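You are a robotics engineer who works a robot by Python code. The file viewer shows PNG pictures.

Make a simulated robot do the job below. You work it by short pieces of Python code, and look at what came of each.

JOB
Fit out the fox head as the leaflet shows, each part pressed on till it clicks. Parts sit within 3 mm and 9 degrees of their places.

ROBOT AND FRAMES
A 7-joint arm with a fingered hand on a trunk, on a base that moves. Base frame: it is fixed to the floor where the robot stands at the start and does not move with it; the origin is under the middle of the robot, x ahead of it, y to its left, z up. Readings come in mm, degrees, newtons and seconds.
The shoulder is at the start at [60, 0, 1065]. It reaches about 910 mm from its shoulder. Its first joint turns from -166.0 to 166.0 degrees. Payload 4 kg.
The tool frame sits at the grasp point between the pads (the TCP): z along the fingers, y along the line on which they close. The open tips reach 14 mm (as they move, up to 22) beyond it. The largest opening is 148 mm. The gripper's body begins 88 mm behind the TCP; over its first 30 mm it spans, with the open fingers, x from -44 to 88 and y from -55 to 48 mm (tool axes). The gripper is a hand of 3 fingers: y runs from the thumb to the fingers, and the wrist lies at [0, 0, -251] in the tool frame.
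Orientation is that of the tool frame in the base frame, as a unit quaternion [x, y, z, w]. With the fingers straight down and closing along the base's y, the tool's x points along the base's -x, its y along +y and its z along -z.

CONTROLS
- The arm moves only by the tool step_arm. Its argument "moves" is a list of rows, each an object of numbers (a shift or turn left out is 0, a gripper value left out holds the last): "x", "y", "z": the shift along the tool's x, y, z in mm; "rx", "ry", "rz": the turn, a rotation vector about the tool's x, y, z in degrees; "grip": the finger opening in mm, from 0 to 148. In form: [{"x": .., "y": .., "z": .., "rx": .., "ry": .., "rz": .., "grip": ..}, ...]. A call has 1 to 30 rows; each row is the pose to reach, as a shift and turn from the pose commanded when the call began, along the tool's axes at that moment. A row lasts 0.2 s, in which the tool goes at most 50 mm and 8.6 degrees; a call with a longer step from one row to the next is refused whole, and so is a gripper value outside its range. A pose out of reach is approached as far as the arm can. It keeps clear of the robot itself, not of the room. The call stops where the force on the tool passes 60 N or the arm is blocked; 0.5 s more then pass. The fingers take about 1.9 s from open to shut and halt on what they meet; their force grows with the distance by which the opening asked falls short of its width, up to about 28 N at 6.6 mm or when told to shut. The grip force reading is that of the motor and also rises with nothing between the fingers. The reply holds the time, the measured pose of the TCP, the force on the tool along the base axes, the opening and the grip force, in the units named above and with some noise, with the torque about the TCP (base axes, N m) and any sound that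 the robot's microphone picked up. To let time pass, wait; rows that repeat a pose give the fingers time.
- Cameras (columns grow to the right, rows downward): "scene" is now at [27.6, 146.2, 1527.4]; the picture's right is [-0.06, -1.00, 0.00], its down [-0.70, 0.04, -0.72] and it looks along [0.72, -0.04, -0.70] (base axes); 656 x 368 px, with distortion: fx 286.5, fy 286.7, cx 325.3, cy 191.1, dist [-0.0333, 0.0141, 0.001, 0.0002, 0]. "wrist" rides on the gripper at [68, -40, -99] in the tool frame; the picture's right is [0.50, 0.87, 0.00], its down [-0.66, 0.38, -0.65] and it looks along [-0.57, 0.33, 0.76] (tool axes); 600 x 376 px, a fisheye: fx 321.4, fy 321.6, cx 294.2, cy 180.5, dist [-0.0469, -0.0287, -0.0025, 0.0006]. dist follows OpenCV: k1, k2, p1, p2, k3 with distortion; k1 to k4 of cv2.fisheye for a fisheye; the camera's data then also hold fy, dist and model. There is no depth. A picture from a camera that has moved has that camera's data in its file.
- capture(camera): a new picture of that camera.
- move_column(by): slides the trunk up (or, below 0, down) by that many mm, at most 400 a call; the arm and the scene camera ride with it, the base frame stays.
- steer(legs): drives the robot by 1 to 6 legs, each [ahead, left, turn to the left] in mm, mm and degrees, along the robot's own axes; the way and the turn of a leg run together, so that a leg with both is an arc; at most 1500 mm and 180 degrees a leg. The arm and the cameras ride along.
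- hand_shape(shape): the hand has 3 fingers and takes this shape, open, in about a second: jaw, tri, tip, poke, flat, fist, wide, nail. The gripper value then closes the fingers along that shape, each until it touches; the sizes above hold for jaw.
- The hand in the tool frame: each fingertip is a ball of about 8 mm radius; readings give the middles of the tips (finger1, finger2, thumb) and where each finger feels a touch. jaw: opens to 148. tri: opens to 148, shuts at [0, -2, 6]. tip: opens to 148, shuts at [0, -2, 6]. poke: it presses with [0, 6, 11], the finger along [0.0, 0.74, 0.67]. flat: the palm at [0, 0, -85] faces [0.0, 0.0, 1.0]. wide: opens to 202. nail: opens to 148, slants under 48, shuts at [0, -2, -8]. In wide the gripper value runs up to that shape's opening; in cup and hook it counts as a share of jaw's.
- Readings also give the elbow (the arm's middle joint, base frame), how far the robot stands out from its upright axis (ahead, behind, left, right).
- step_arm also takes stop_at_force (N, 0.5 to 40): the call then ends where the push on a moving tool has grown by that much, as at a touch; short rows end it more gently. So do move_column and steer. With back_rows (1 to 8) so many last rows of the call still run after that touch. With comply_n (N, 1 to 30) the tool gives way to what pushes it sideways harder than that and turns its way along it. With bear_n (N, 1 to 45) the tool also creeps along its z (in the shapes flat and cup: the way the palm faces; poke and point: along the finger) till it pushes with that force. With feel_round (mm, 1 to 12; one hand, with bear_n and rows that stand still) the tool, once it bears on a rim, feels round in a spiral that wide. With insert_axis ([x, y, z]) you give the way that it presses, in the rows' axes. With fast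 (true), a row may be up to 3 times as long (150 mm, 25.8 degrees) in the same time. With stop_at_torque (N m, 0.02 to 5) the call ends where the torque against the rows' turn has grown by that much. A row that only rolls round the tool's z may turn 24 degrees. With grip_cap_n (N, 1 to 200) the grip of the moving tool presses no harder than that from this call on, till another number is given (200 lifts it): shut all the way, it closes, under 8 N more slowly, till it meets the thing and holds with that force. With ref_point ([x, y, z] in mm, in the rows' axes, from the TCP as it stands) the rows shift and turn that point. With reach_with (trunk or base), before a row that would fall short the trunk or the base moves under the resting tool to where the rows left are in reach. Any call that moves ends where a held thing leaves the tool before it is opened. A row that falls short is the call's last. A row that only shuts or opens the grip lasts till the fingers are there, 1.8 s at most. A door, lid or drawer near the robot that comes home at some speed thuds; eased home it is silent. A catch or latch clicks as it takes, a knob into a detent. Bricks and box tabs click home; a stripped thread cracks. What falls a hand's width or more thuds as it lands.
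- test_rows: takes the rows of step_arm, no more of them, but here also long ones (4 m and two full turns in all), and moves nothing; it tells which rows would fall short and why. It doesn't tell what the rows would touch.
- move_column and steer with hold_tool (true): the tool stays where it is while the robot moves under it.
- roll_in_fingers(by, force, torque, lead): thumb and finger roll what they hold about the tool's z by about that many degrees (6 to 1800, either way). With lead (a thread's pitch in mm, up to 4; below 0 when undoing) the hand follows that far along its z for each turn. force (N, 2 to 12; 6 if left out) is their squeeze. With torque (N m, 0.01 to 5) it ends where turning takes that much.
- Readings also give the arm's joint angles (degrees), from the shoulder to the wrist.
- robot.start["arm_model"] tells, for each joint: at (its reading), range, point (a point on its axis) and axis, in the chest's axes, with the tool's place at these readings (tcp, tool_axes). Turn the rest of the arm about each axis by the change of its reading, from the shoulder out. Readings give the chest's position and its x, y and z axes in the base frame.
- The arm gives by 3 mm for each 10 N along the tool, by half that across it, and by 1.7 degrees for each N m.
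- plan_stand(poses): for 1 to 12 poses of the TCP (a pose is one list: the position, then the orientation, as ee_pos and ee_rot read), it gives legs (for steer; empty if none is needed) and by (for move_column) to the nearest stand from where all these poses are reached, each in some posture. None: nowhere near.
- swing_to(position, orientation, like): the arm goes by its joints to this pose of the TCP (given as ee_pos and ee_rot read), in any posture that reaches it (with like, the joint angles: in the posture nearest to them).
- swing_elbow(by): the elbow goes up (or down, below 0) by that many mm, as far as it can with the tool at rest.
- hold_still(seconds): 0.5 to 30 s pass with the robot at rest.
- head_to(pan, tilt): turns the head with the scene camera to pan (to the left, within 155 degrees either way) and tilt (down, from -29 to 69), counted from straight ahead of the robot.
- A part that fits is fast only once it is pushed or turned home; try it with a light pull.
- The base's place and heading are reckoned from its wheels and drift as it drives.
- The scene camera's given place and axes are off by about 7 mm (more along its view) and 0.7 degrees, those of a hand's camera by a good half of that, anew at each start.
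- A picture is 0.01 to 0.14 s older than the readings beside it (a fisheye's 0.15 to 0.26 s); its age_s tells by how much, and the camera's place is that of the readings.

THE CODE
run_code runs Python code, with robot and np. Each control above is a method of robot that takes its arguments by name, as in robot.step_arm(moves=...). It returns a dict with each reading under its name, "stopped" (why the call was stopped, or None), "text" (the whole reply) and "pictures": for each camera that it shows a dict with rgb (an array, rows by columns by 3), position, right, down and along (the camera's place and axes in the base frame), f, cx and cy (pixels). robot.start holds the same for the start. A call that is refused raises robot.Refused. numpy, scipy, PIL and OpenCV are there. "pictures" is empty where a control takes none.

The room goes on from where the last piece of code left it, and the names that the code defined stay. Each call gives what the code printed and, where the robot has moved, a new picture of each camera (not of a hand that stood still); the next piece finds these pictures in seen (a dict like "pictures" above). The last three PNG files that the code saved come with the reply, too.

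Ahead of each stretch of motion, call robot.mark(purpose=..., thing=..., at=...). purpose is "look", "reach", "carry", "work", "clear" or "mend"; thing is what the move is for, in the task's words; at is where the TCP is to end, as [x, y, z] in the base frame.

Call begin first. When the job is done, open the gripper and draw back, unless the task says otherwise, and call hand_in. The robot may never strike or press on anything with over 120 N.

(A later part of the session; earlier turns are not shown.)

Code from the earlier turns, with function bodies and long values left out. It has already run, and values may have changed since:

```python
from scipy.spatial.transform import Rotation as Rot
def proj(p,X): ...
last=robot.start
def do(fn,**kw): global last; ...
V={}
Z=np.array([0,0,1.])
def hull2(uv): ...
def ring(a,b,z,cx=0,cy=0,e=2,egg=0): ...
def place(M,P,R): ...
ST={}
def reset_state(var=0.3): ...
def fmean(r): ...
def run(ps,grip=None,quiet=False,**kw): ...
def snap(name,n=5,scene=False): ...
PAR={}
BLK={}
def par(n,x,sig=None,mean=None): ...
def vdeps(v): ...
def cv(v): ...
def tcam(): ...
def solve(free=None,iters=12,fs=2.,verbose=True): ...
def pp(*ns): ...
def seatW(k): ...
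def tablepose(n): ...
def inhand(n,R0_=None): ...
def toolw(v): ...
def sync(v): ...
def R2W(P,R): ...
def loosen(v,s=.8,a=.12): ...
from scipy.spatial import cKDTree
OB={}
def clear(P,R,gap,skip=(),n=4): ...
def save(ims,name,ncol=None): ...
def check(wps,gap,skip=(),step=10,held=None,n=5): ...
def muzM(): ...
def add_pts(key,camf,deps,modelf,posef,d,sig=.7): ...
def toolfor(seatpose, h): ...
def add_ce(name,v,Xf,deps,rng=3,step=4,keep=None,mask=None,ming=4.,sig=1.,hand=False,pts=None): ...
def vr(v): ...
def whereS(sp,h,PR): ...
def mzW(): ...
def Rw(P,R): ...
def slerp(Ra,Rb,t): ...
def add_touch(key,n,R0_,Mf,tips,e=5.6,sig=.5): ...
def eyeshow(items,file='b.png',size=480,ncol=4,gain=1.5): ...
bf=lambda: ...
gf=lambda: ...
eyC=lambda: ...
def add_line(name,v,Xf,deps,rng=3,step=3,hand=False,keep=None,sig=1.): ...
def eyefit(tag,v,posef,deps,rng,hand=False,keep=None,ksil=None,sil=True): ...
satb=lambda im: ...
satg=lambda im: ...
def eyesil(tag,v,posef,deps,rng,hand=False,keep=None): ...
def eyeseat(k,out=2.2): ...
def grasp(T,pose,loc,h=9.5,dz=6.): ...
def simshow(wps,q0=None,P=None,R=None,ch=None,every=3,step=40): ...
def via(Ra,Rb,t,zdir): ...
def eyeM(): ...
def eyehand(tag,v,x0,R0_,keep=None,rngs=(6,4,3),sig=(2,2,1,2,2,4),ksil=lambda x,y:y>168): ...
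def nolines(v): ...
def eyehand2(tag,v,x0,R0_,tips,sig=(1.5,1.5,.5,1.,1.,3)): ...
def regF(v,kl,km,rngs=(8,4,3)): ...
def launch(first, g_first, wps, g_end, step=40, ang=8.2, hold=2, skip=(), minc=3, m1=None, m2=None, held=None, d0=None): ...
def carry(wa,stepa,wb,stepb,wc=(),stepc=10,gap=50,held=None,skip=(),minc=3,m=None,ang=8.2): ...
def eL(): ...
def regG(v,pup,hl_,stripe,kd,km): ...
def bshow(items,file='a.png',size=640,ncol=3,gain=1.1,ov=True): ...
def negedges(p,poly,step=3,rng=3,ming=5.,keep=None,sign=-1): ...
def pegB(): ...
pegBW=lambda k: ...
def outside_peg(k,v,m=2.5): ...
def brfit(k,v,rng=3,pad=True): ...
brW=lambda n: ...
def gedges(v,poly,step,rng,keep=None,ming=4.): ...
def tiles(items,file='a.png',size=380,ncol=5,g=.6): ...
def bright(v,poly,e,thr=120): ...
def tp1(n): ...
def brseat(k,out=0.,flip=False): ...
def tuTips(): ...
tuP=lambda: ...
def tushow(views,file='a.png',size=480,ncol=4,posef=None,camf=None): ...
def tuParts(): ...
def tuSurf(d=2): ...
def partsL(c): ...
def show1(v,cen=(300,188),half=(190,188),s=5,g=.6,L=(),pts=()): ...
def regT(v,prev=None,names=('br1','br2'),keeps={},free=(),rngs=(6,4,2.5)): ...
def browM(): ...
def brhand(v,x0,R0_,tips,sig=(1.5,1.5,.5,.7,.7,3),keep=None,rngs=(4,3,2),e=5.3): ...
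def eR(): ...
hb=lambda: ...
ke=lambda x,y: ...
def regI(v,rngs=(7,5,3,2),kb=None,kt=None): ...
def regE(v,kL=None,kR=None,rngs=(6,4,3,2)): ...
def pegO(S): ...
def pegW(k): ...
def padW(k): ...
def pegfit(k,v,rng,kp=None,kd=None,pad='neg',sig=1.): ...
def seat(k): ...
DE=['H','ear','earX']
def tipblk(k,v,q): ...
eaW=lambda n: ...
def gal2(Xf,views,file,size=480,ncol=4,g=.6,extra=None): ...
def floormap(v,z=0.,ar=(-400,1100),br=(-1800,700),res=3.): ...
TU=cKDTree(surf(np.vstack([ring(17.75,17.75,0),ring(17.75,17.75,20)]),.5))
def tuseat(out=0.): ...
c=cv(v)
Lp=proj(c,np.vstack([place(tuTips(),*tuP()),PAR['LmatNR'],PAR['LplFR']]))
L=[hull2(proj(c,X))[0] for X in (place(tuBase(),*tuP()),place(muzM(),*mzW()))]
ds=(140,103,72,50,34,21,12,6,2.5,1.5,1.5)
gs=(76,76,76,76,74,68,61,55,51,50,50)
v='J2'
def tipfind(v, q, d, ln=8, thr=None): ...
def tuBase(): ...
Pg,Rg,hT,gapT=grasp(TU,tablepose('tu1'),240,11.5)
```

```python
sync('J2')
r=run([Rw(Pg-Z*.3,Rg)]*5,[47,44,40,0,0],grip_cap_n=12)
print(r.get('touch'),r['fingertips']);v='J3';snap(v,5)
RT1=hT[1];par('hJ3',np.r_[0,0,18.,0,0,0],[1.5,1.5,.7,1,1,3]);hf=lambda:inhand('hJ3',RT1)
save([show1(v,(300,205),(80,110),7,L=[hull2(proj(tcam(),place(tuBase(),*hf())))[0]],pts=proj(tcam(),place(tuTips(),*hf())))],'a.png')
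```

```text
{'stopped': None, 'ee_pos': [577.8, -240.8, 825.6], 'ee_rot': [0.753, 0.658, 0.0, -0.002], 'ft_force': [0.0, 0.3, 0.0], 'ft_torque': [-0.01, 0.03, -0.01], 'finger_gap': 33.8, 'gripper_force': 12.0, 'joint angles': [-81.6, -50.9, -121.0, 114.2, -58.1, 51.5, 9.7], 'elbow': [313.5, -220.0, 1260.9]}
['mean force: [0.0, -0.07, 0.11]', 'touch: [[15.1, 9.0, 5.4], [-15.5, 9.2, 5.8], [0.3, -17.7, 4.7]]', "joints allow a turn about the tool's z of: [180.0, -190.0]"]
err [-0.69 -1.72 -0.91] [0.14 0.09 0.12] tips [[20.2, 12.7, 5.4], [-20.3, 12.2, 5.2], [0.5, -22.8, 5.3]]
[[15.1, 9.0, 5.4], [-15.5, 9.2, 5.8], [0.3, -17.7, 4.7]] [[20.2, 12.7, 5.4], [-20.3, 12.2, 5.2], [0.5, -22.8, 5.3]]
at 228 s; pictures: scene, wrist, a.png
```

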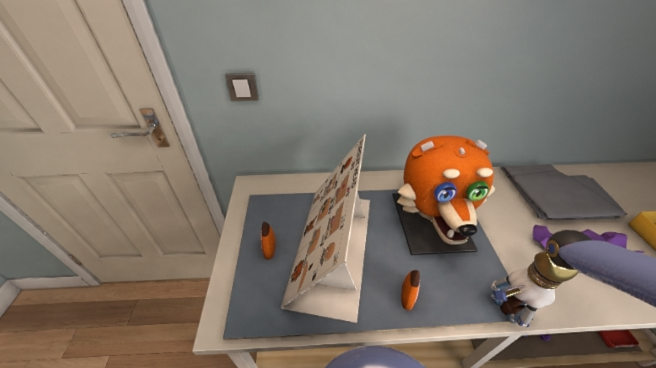

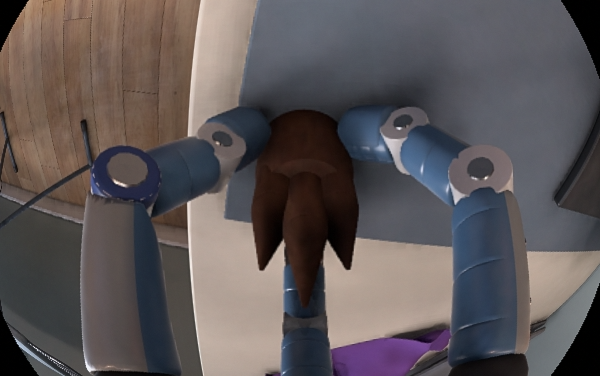

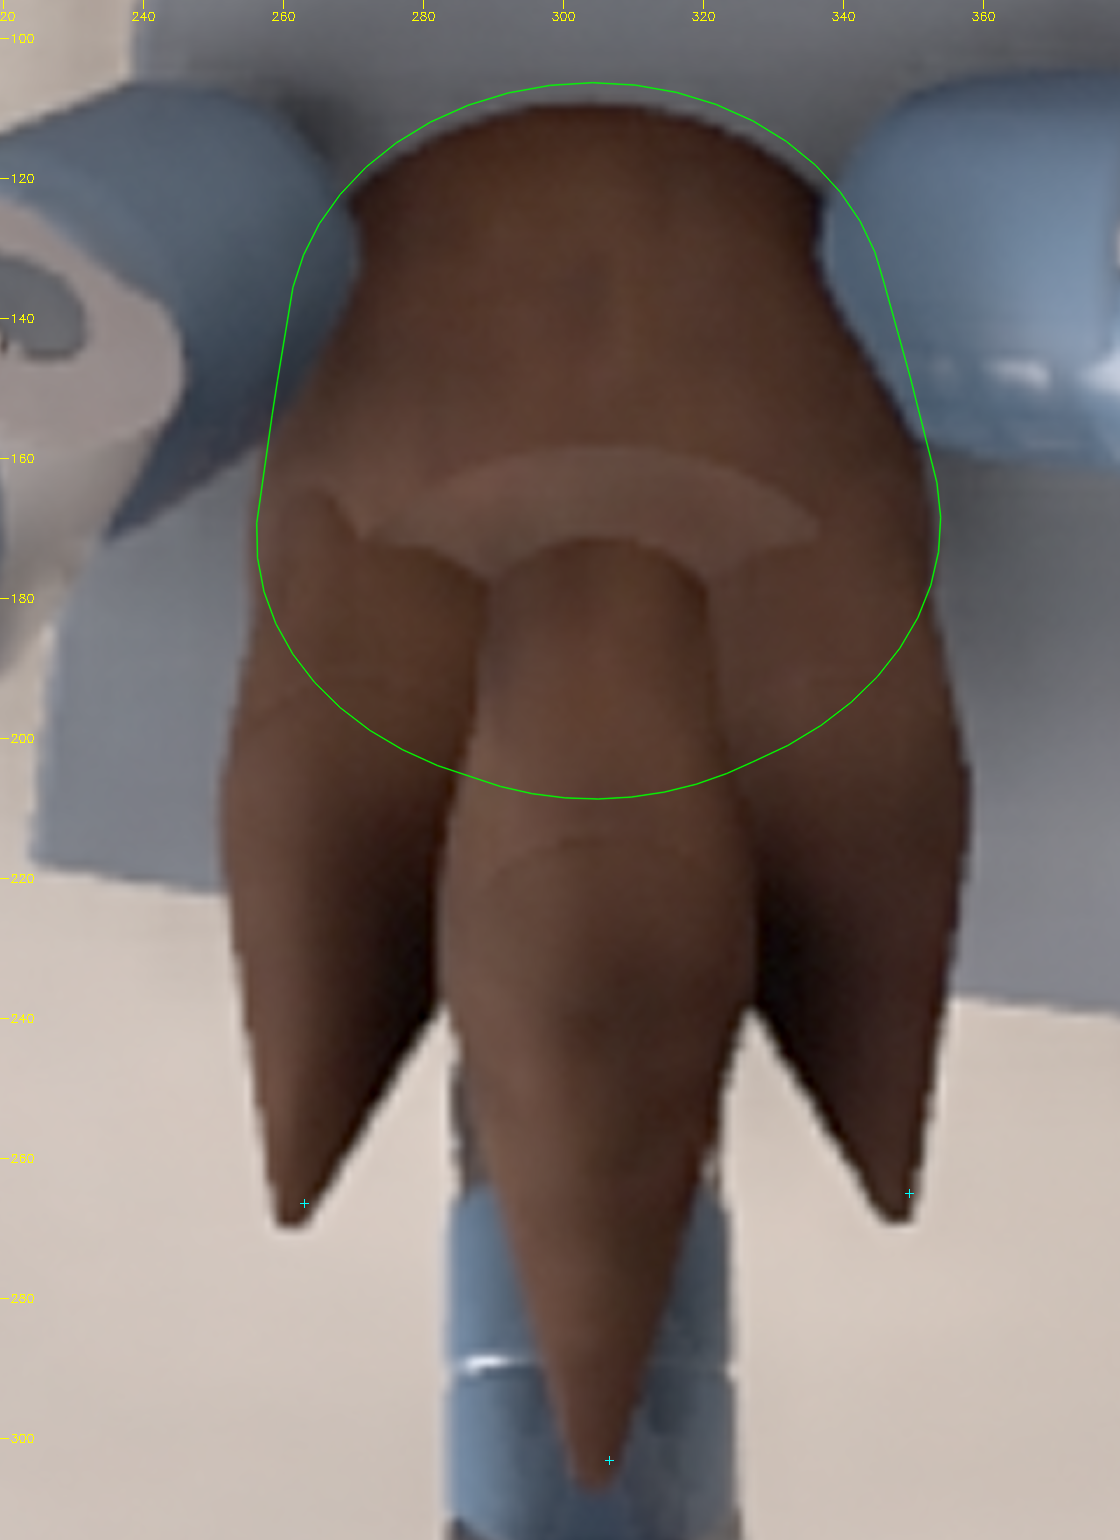

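```python
def tuhand(v,x0,tp,tips,sig=(1.5,1.5,.7,1,1,3)):
    n='h'+v;par(n,x0,sig);hf=lambda:inhand(n,RT1)
    if tp: add_pts('tuTh_'+v,tcam,['w',n],tuTips,hf,tp,.7)
    add_touch('touch_'+v,n,RT1,tuBase,tips,e=5.5,sig=.7);solve([n],verbose=False)
    for rng in(3,2):
        add_ce('held',v,lambda:place(tuBase(),*hf()),[n],hand=True,pts=gedges(v,hull2(proj(tcam(),place(tuBase(),*hf())))[0],3,rng,lambda x,y:(y<125 and 274<x<334) or 163<y<172));solve([n],verbose=False)
    pp(n);print({k:round(float(np.sqrt(np.mean(BLK[k+v][1]()**2))),1) for k in('tuTh_','ce_held_','touch_') if k+v in BLK});return hf
TT1=last['fingertips']
hf=tuhand('J3',np.r_[-.5,.3,17.6,0,0,0],{0:(261.3,269.2),1:(304.6,306.8),2:(347.5,268.4)},TT1)
h=hf();Pi,Ri=toolfor(tuseat(),h);Rs=seatW('tuft')[1];N=Rs[:,2];LX=Rs[:,0]
OBtu=OB.pop('tuft');held=place(tuSurf(4),*h)
robot.mark(purpose='carry',thing='brown tuft',at=Rw(Pi,Ri)[0].tolist())
r=do('move_column',by=88);print(r['stopped'],r['ee_pos'],r.get('touch'),r['trunk travel left (down, up)']);reset_state()
Pn,Rn=R2W(ST['P'],ST['R']);Pp=Pi+N*24+LX*38
wb=[(np.array([605,-225,1030.]),slerp(Rn,Ri,.2)),(np.array([680,-165,1135.]),slerp(Rn,Ri,.6)),(Pp+LX*45+N*12,slerp(Rn,Ri,.93)),(Pp,Ri)]
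check([Rw(*x) for x in wb],34,held=held,n=8);q=simshow([Rw(*x) for x in wb+[(Pi,Ri)]])
```

```text
hJ3 [-0.72  0.08 17.01 -0.25 -0.05  0.52] +- [0.22 0.22 0.23 0.79 0.79 1.18]
{'tuTh_': 0.3, 'ce_held_': 0.2, 'touch_': 0.9}
None [578.6, -242.0, 911.8] [[16.0, 8.5, 4.9], [-16.3, 8.5, 4.2], [-0.1, -18.3, 4.8]] [-588.0, 2.0]
43 [(20.3, 'Hpeg_tuft', 'held', 42), (25.1, 'Hskull', 'held', 42), (28.1, 'peg_tuft', 'f10', 42), (28.3, 'skull', 'f10', 42), (33.6, 'HbrowL', 'held', 42), (33.6, 'HbrowR', 'held', 42), (37.2, 'browL', 'th0', 40), (38.0, 'browR', 'f10', 40)]
    2 [ 603. -221. 1021.] [ -80.  -40. -112.  109.  -41.   61.   22.] [ 307. -174. 1403.] 
    5 [ 643. -189. 1088.] [ -85.  -34. -110.  102.  -32.   68.   44.] [ 327. -142. 1425.] 
    8 [ 689. -153. 1135.] [ -95.  -31. -112.   93.  -28.   73.   70.] [ 356. -121. 1432.] 
    11 [ 743. -114. 1138.] [-109.  -34. -118.   86.  -29.   74.  100.] [ 401. -112. 1422.] 
    14 [ 839.  -91. 1110.] [-128.  -48. -125.   65.  -37.   79.  116.] [ 492. -105. 1363.]
at 230 s; pictures: scene, wrist
```

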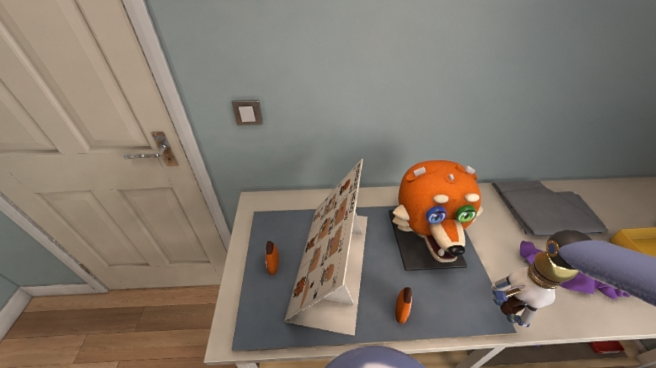

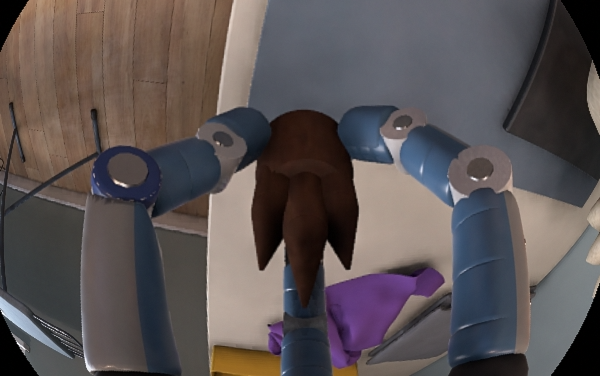

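```python
r=carry([],10,wb,42,gap=34,held=held,minc=3,m=dict(purpose='carry',thing='brown tuft',at=Rw(Pi,Ri)[0].tolist()))
v='J4';snap(v,5,True);loosen(v,3,.35)
c=cv(v)
HL=lambda c:[hull2(proj(c,X))[0] for X in (pegW('tuft'),padW('tuft'),place(eyeM(),*eL()),place(eyeM(),*eR()),place(browM(),*brseat('brR')),place(browM(),*brseat('brL')))]
save([show1(v,(300,130),(200,130),4.8,L=HL(c),g=.9)],'a.png')
```

```text
43 [(20.3, 'Hpeg_tuft', 'held', 42), (25.1, 'Hskull', 'held', 42), (28.1, 'peg_tuft', 'f10', 42), (28.3, 'skull', 'f10', 42), (33.6, 'HbrowL', 'held', 42), (33.6, 'HbrowR', 'held', 42)]
16 end [-121.  -41. -122.   74.  -33.   77.  115.] [ 453. -109. 1394.]
every row is in reach
{'stopped': None, 'ee_pos': [800.6, -98.2, 1133.1], 'ee_rot': [0.983, -0.179, 0.043, -0.015], 'ft_force': [0.4, 0.2, 0.3], 'ft_torque': [0.01, 0.02, 0.02], 'finger_gap': 33.4, 'gripper_force': 12.0, 'joint angles': [-122.1, -39.7, -125.1, 73.9, -31.4, 76.8, 114.1], 'elbow': [453.8, -100.3, 1399.4]}
['mean force: [0.87, -0.12, 0.35]', 'touch: [[14.9, 7.9, 4.7], [-16.2, 9.7, 5.0], [0.0, -17.6, 6.6]]', "joints allow a turn about the tool's z of: [60.0, -300.0]"]
err [ 0.47 -1.12  2.44] [-0.15 -0.19 -0.32] tips [[19.0, 10.9, 4.5], [-20.3, 12.2, 5.2], [0.5, -22.8, 5.3]]
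[[14.9, 7.9, 4.7], [-16.2, 9.7, 5.0], [0.0, -17.6, 6.6]]
elbow [ 452.75 -102.69 1397.88] [(205, 'leaflet', 'upper'), (229, 'peg_tuft', 'fore')]
at 233 s; pictures: scene, wrist, a.png
```

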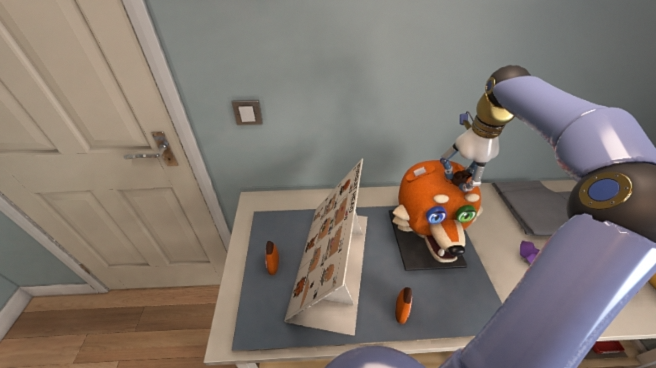

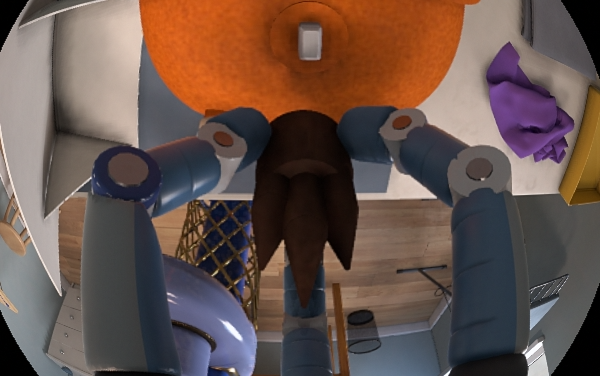

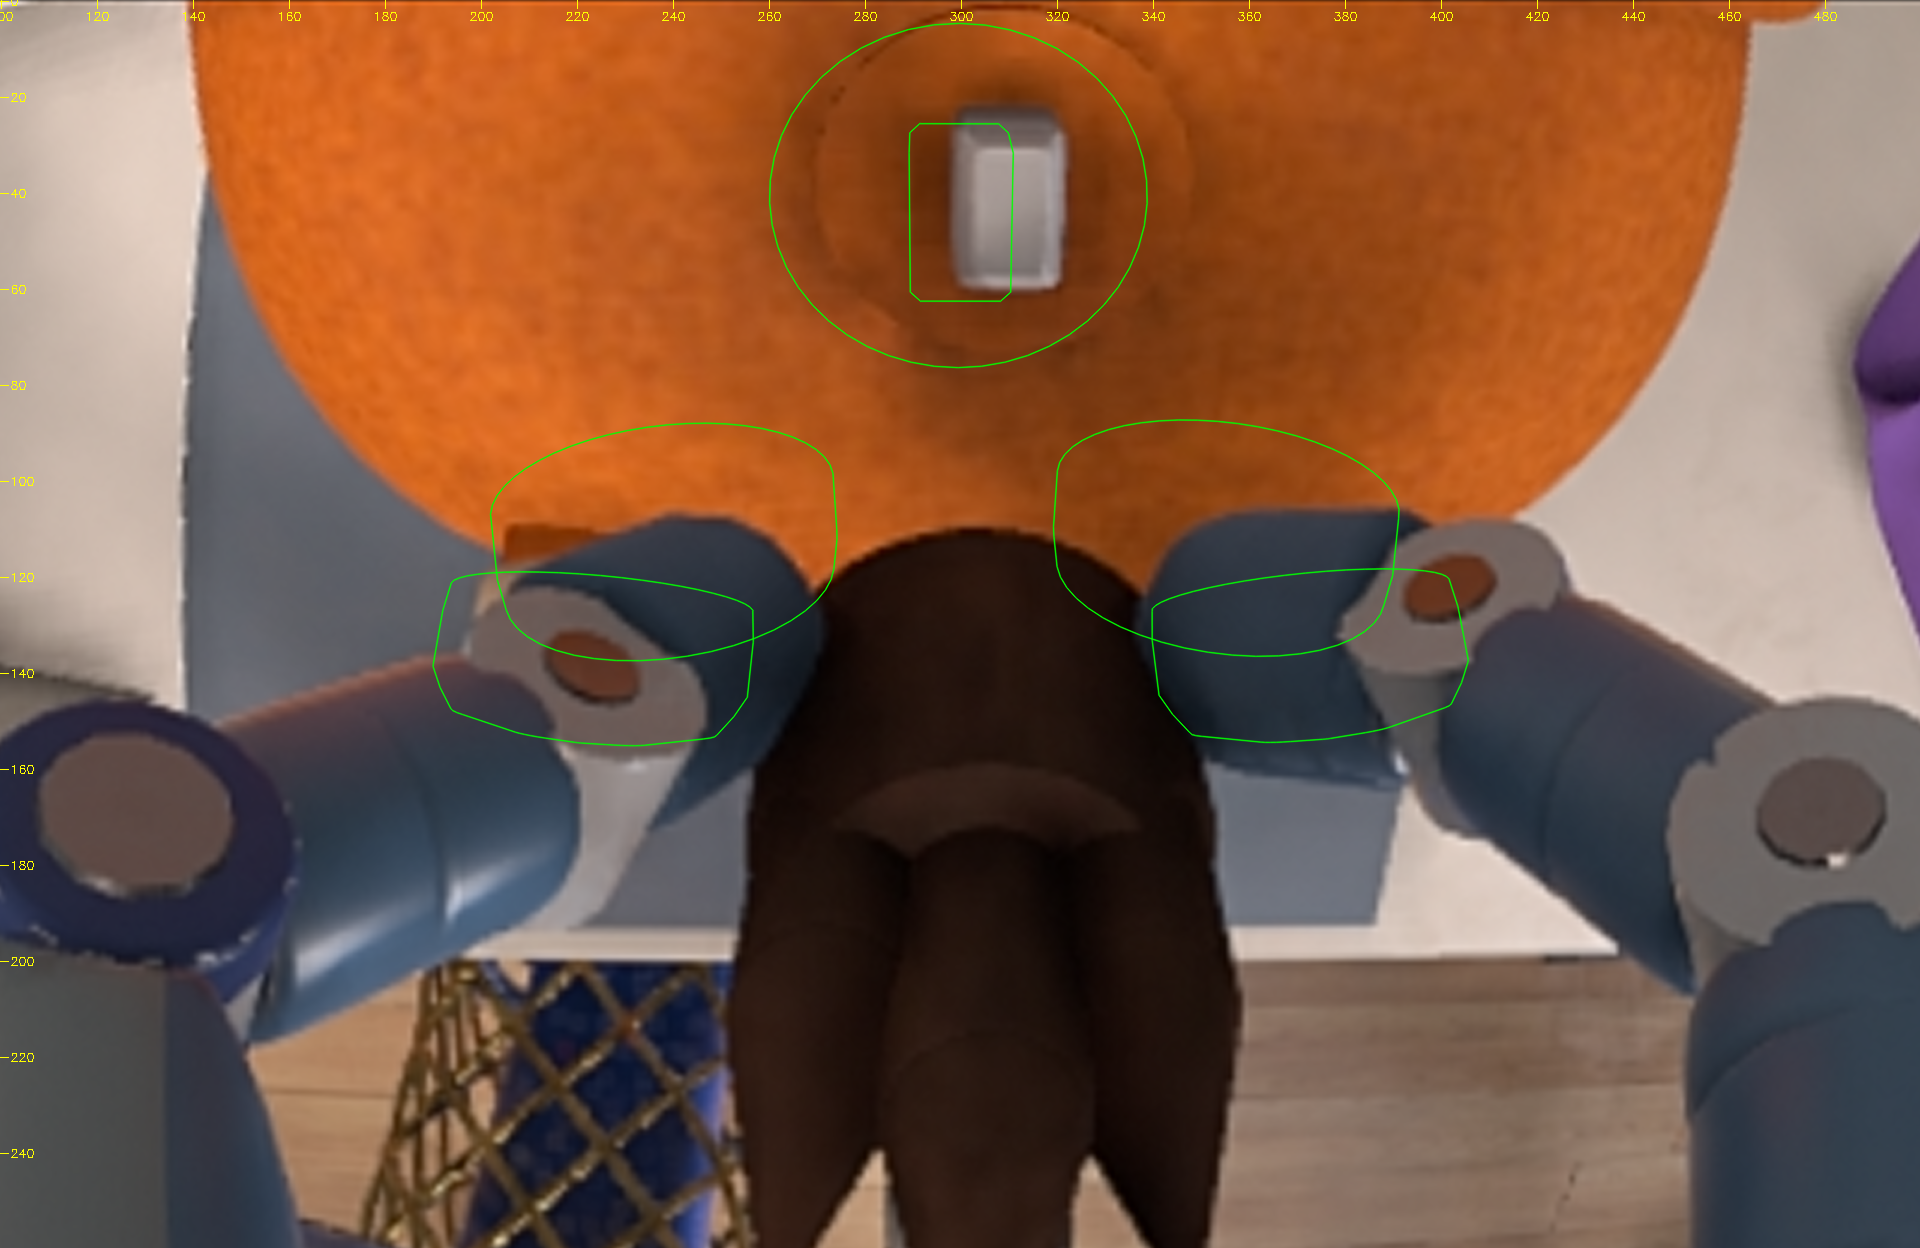

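```python
add_pts('tmp',lambda:cv(v),vdeps(v),lambda:np.array([[0,0,PAR['tufS'][2]]]),lambda:seatW('tuft'),{0:(310,43.5)},1.)
BLK['Lm_J4']=(vdeps('J4'),lambda:(proj(cv('J4'),np.array([PAR['LmatNR']]))-[(386,192.5)]).ravel()/1.)
solve(['vJ4','d3'],verbose=False);del BLK['tmp']
add_ce('tuft',v,lambda:pegW('tuft'),['H','tuf','tufS'],pts=[(298,28),(297.7,34),(297.7,40),(297.7,46),(297.8,52),(298,57),(302,60),(307,60.1),(312,60.1),(317,60.1),(321,56),(321.4,50),(321.7,44),(321.9,38),(322,32),(321.7,27),(318,22.2),(313,21.8),(308,21.8),(303,21.8)],sig=.8)
add_ce('tuftpad',v,lambda:padW('tuft'),['H','tuf','tuPad'],pts=[(270,29),(271.5,25),(274,19.5),(279.5,12.5),(286,7.5),(298,2.5),(308,1.7),(318,2.5),(329,6.5),(337,12),(344,21),(348.5,34),(269.3,38),(271,48),(276,58),(284,66),(308,73.7)],sig=1.5)
solve(['vJ4','d3','tuf','tufS','tuPad']);pp('vJ4','d3','tuf','tufS','tuPad')
add_ce('earRpad',v,lambda:padW('earR'),DE+['eaPad'],3,2.5,None,pts=[(466,4),(470,4.3),(474,3.6),(478,1.5)])
solve(['vJ4','d3','tuf','tufS','tuPad']);pp('vJ4','d3','tuf','tufS','tuPad');vr(v)
hf=tuhand('J4',PAR['hJ3'],None,(np.array(TT1)+last['fingertips'])/2,sig=(.3,.3,.3,.4,.4,.7))
c=cv(v)
save([show1(v,(310,70),(180,70),5.3,L=HL(c)+[hull2(proj(c,padW('brL')))[0]],g=.8),show1(v,(305,270),(180,50),5.3,pts=proj(tcam(),place(tuTips(),*hf())))],'a.png',1)
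whereS(tuseat(),hf(),toolw(v))
```

```text
cost 68.1 iters 3 N 17
vJ4 [-3.64 -1.27  3.25 -0.27  0.18  0.05] +- [1.15 0.89 1.35 0.22 0.21 0.32]
d3 [ 2.56 -3.58  0.05] +- [0.9  1.14 0.18]
tuf [55.65 75.63  5.31] +- [0.22 0.16 0.72]
tufS [14.66  8.8   9.91  2.36] +- [0.31 0.11 0.22 0.24]
tuPad [16.71] +- [0.18]
cost 71.2 iters 3 N 17
vJ4 [-4.51 -0.77  3.25 -0.18  0.22  0.44] +- [1.04 0.81 1.18 0.21 0.21 0.23]
d3 [ 2.97 -3.07 -0.03] +- [0.88 1.11 0.17]
tuf [55.57 75.67  5.35] +- [0.21 0.16 0.71]
tufS [14.7   8.78  9.88  2.35] +- [0.29 0.11 0.22 0.24]
tuPad [16.71] +- [0.16]
{'Lm_J4': 0.4, 'ce_tuft_J4': 0.6, 'ce_tuftpad_J4': 0.2, 'ce_earRpad_J4': 0.5}
hJ4 [-0.91  0.1  16.91 -0.26  0.01  0.52] +- [0.15 0.15 0.26 0.38 0.39 0.7 ]
{'ce_held_': 0.2, 'touch_': 0.4}
part in seat frame [39.51 -3.06 24.02] rot [ 0.68 -0.53 -0.41]
at 233 s; pictures: a.png
```

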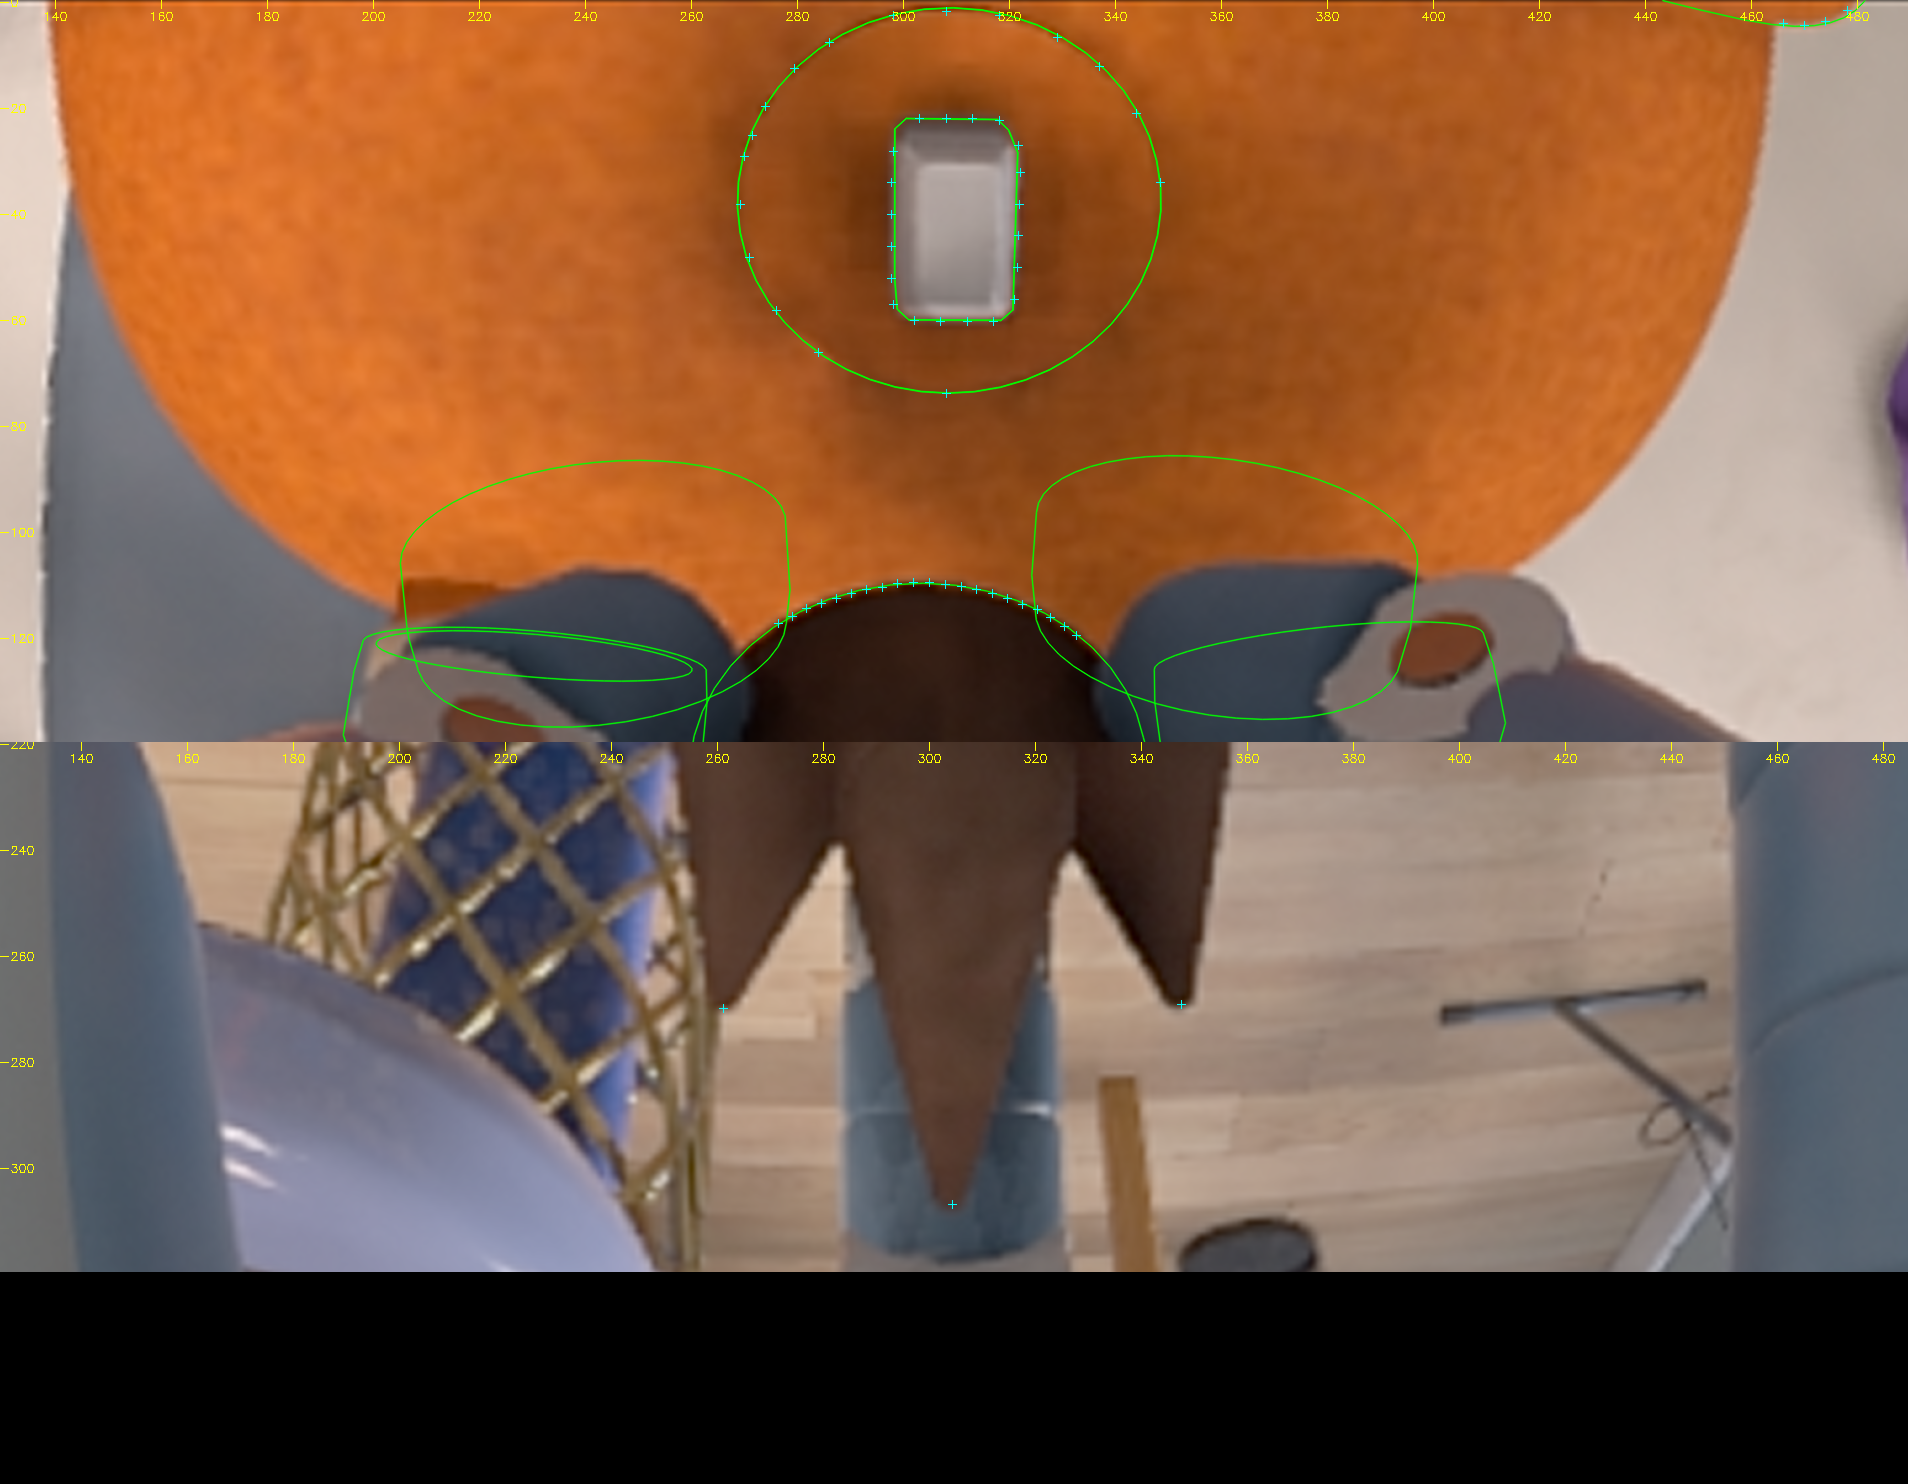

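```python
ht=hf;sync('J4');Pi,Ri=toolfor(tuseat(),ht());Rs=seatW('tuft')[1];N=Rs[:,2];LX=Rs[:,0]
r=run([Rw(Pi+N*d+LX*s,Ri) for d,s in((22.5,27),(20,14),(17,5),(15,1),(14.5,0),(14.5,0),(14.5,0))])
v='J5';snap(v,5);loosen(v,2.5,.3);PAR['vJ5'][3:]=PAR['vJ4'][3:]
HL2=lambda c:[hull2(proj(c,X))[0] for X in (padW('tuft'),padW('earL'),padW('earR'),pegW('earL'),pegW('earR'))]
save([show1(v,(300,100),(240,100),4,L=HL2(cv(v)),g=.8,pts=proj(cv(v),np.array([PAR['LmatNR']])))],'a.png')
```

```text
{'stopped': None, 'ee_pos': [840.7, -94.1, 1126.3], 'ee_rot': [0.983, -0.174, 0.045, -0.021], 'ft_force': [-0.1, 0.4, -1.0], 'ft_torque': [0.03, 0.0, 0.0], 'finger_gap': 33.4, 'gripper_force': 12.1, 'joint angles': [-128.1, -47.5, -124.0, 62.5, -36.6, 81.4, 114.4], 'elbow': [491.8, -104.1, 1364.9]}
['mean force: [0.29, -0.26, -0.06]', 'touch: [[15.1, 8.0, 5.4], [-15.6, 8.7, 4.8], [0.3, -17.9, 4.7]]', "joints allow a turn about the tool's z of: [60.0, -300.0]"]
err [ 2.64 -2.86  1.58] [ 0.48 -0.14  0.25] tips [[19.0, 10.9, 4.5], [-20.3, 12.2, 5.2], [0.5, -22.8, 5.3]]
at 235 s; pictures: scene, wrist, a.png
```

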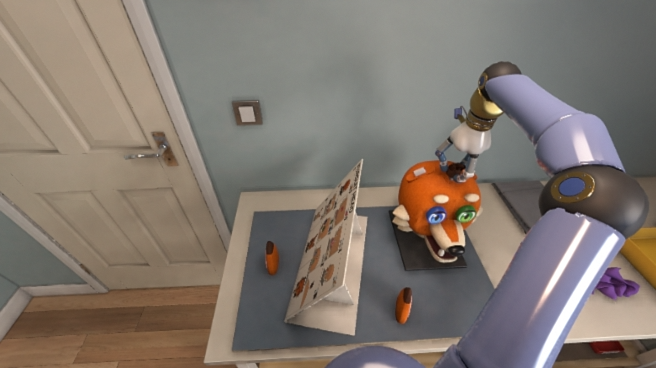

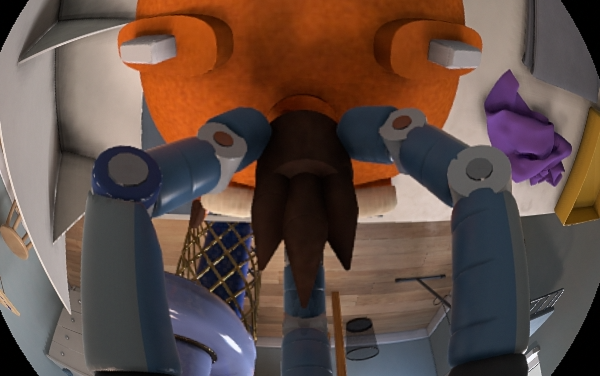

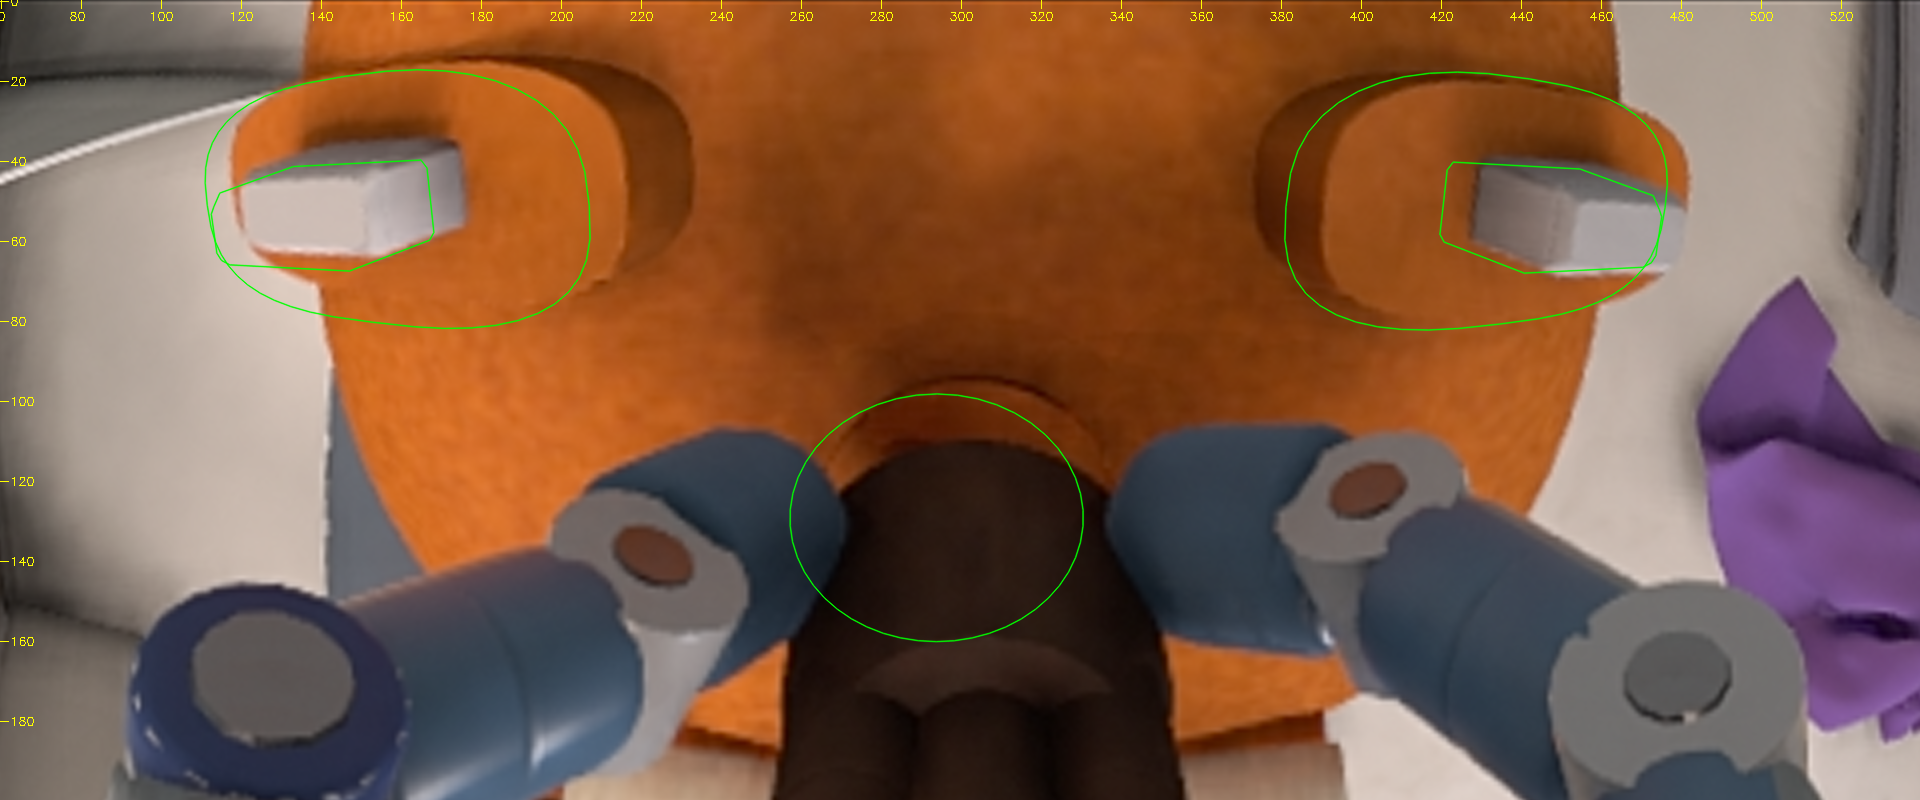

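```python
pegc=lambda k:place(np.array([[0,0,PAR['earS'][2]]]),*seatW(k))
BLK['tmp']=(vdeps(v),lambda:(proj(cv('J5'),np.vstack([pegc('earL'),pegc('earR')]))-[(135,54),(466,59)]).ravel())
solve(['vJ5'],verbose=False);del BLK['tmp']
def earfit(k,v,rng,kp=None,kd=None):
    pegfit(k,v,rng,kp,kd,pad='any')
    for kk in('ce_%s_%s'%(k,v),'ce_%spad_%s'%(k,v)):
        if kk in BLK and 'earX' not in BLK[kk][0]: BLK[kk]=(BLK[kk][0]+['earX'],BLK[kk][1])
for rng in(4,3,2):
    earfit('earL',v,rng,None,lambda x,y:y<72);earfit('earR',v,rng,None,lambda x,y:y<75)
    pegfit('tuft',v,rng,False,lambda x,y:y<106)
    solve(['vJ5','vJ4','ear','earS','eaPad','tuf','tuPad','tufS']);pp('vJ5','ear','earS','eaPad','tuf')
vr(v)
save([show1(v,(215,65),(125,60),7.6,g=.8),show1(v,(385,65),(125,60),7.6,g=.8)],'a.png',1)
whereS(tuseat(),ht(),toolw(v))
```

```text
cost 377.5 iters 4 N 31
vJ5 [-3.26  0.32 -0.12 -0.4   0.1  -0.01] +- [0.26 0.45 0.32 0.19 0.09 0.05]
ear [96.03 69.82 62.98 29.92] +- [0.2  0.08 0.08 0.1 ]
earS [30.21  9.54 13.68  1.2 ] +- [0.18 0.14 0.12 0.26]
eaPad [40.92 15.31  2.96] +- [0.11 0.11 0.07]
tuf [55.78 75.58  4.98] +- [0.17 0.14 0.65]
cost 334.0 iters 4 N 31
vJ5 [-3.33  0.47  0.15 -0.36  0.15 -0.02] +- [0.26 0.44 0.32 0.19 0.09 0.05]
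ear [96.06 69.81 62.98 29.93] +- [0.2  0.08 0.08 0.1 ]
earS [30.14 10.14 13.67  1.46] +- [0.18 0.13 0.12 0.25]
eaPad [40.94 15.09  2.99] +- [0.11 0.1  0.07]
tuf [55.75 75.6   5.09] +- [0.17 0.14 0.65]
cost 203.6 iters 3 N 31
vJ5 [-3.31  0.86  0.46 -0.21  0.14 -0.03] +- [0.26 0.43 0.32 0.18 0.09 0.05]
ear [96.11 69.81 62.98 29.93] +- [0.19 0.08 0.08 0.1 ]
earS [30.04 10.73 13.67  1.64] +- [0.18 0.13 0.12 0.25]
eaPad [40.96 14.86  3.04] +- [0.11 0.1  0.07]
tuf [55.71 75.63  5.21] +- [0.17 0.14 0.65]
{'ce_earL_J5': 0.6, 'ce_earLpad_J5': 0.3, 'ce_earR_J5': 0.6, 'ce_earRpad_J5': 0.2, 'ce_tuftpad_J5': 0.2}
part in seat frame [-0.79  0.14 16.45] rot [-0.38  0.14  0.32]
at 235 s; pictures: a.png
```

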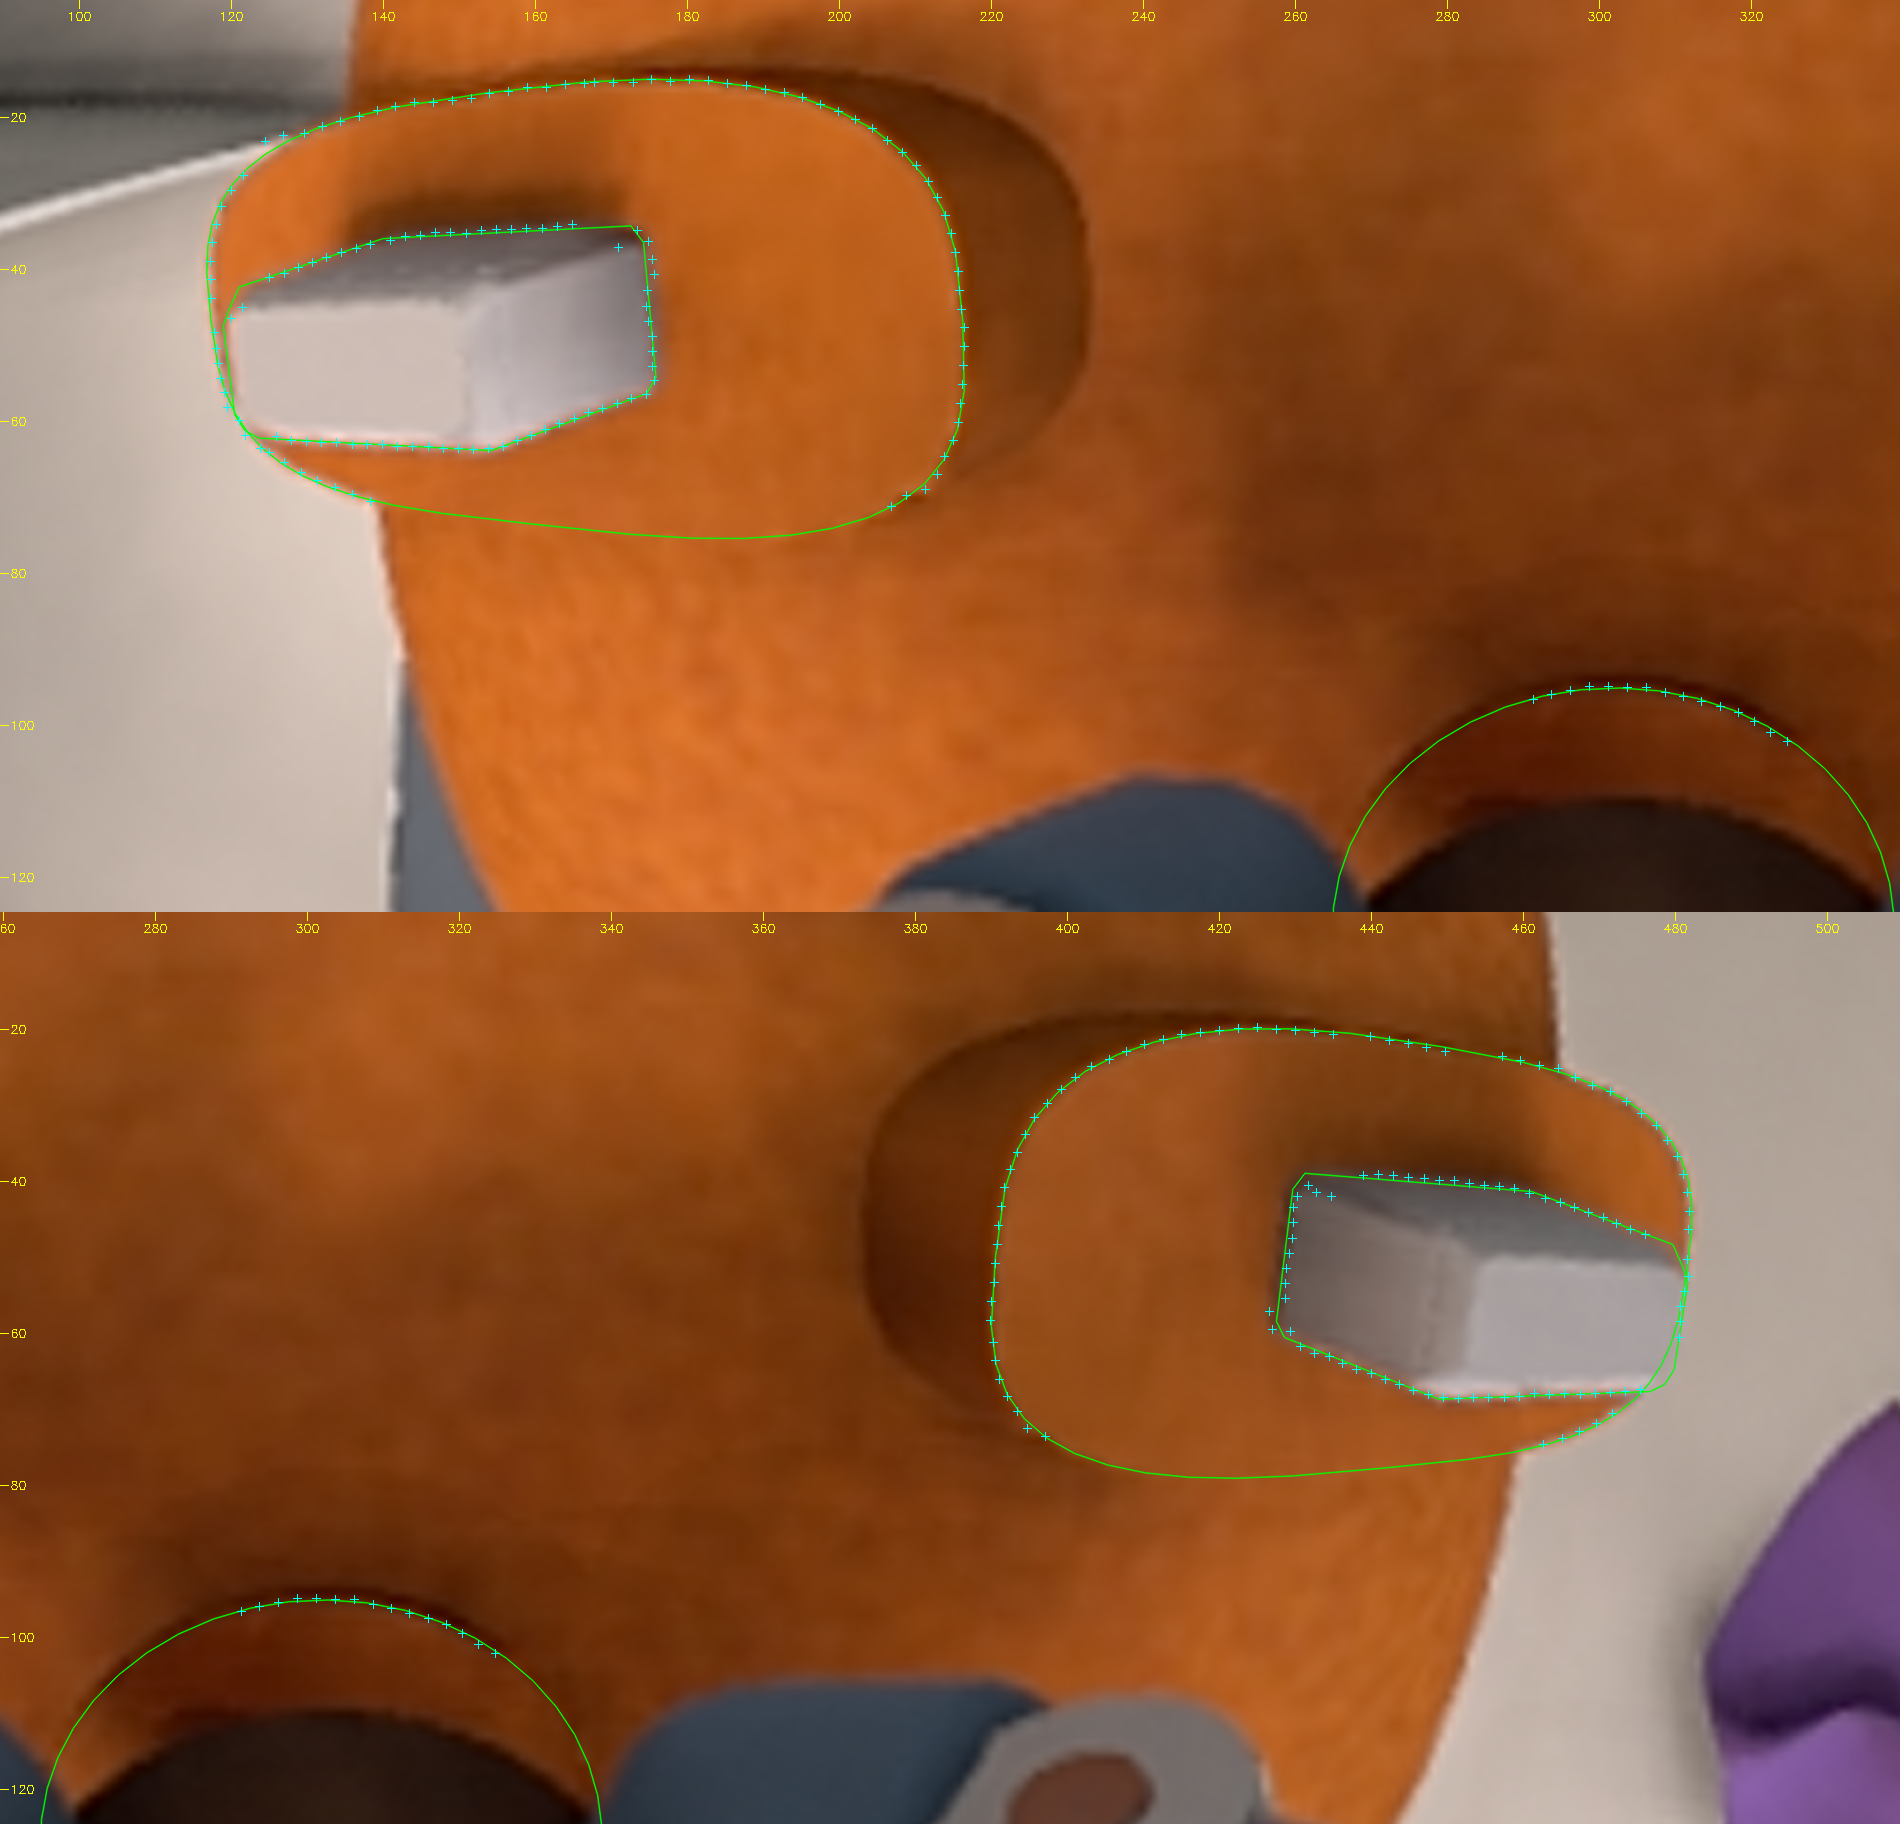

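```python
sync('J5');Pi,Ri=toolfor(tuseat(),ht());Rs=seatW('tuft')[1];N=Rs[:,2]
robot.mark(purpose='work',thing='brown tuft',at=Rw(Pi,Ri)[0].tolist())
r=run([Rw(Pi+N*d,Ri) for d in (14,11.8,10,8.3,6.5,4.7,3,1.3,0,-1.2,-2.2,-3.2)],stop_at_force=8)
print(Rs.T@fmean(r))
snap('J6',3)
```

```text
{'stopped': None, 'ee_pos': [841.8, -93.3, 1108.7], 'ee_rot': [0.984, -0.174, 0.045, -0.021], 'ft_force': [-0.1, 1.7, 4.9], 'ft_torque': [0.0, 0.04, 0.01], 'finger_gap': 35.3, 'gripper_force': 11.8, 'joint angles': [-127.5, -48.2, -124.3, 64.8, -37.3, 78.8, 115.1], 'elbow': [488.3, -110.2, 1362.9]}
['touch: [[14.2, 9.3, 5.8], [-16.4, 8.7, 5.3], [-0.1, -18.0, 4.7]]', "joints allow a turn about the tool's z of: [60.0, -300.0]", 'heard: snap']
err [ 1.79 -2.66  2.15] [ 0.43 -0.28  0.23] tips [[19.0, 10.9, 4.5], [-20.4, 10.8, 4.8], [0.5, -22.8, 5.3]]
[-0.61 -1.69  4.86]
at 238 s; pictures: scene, wrist
```

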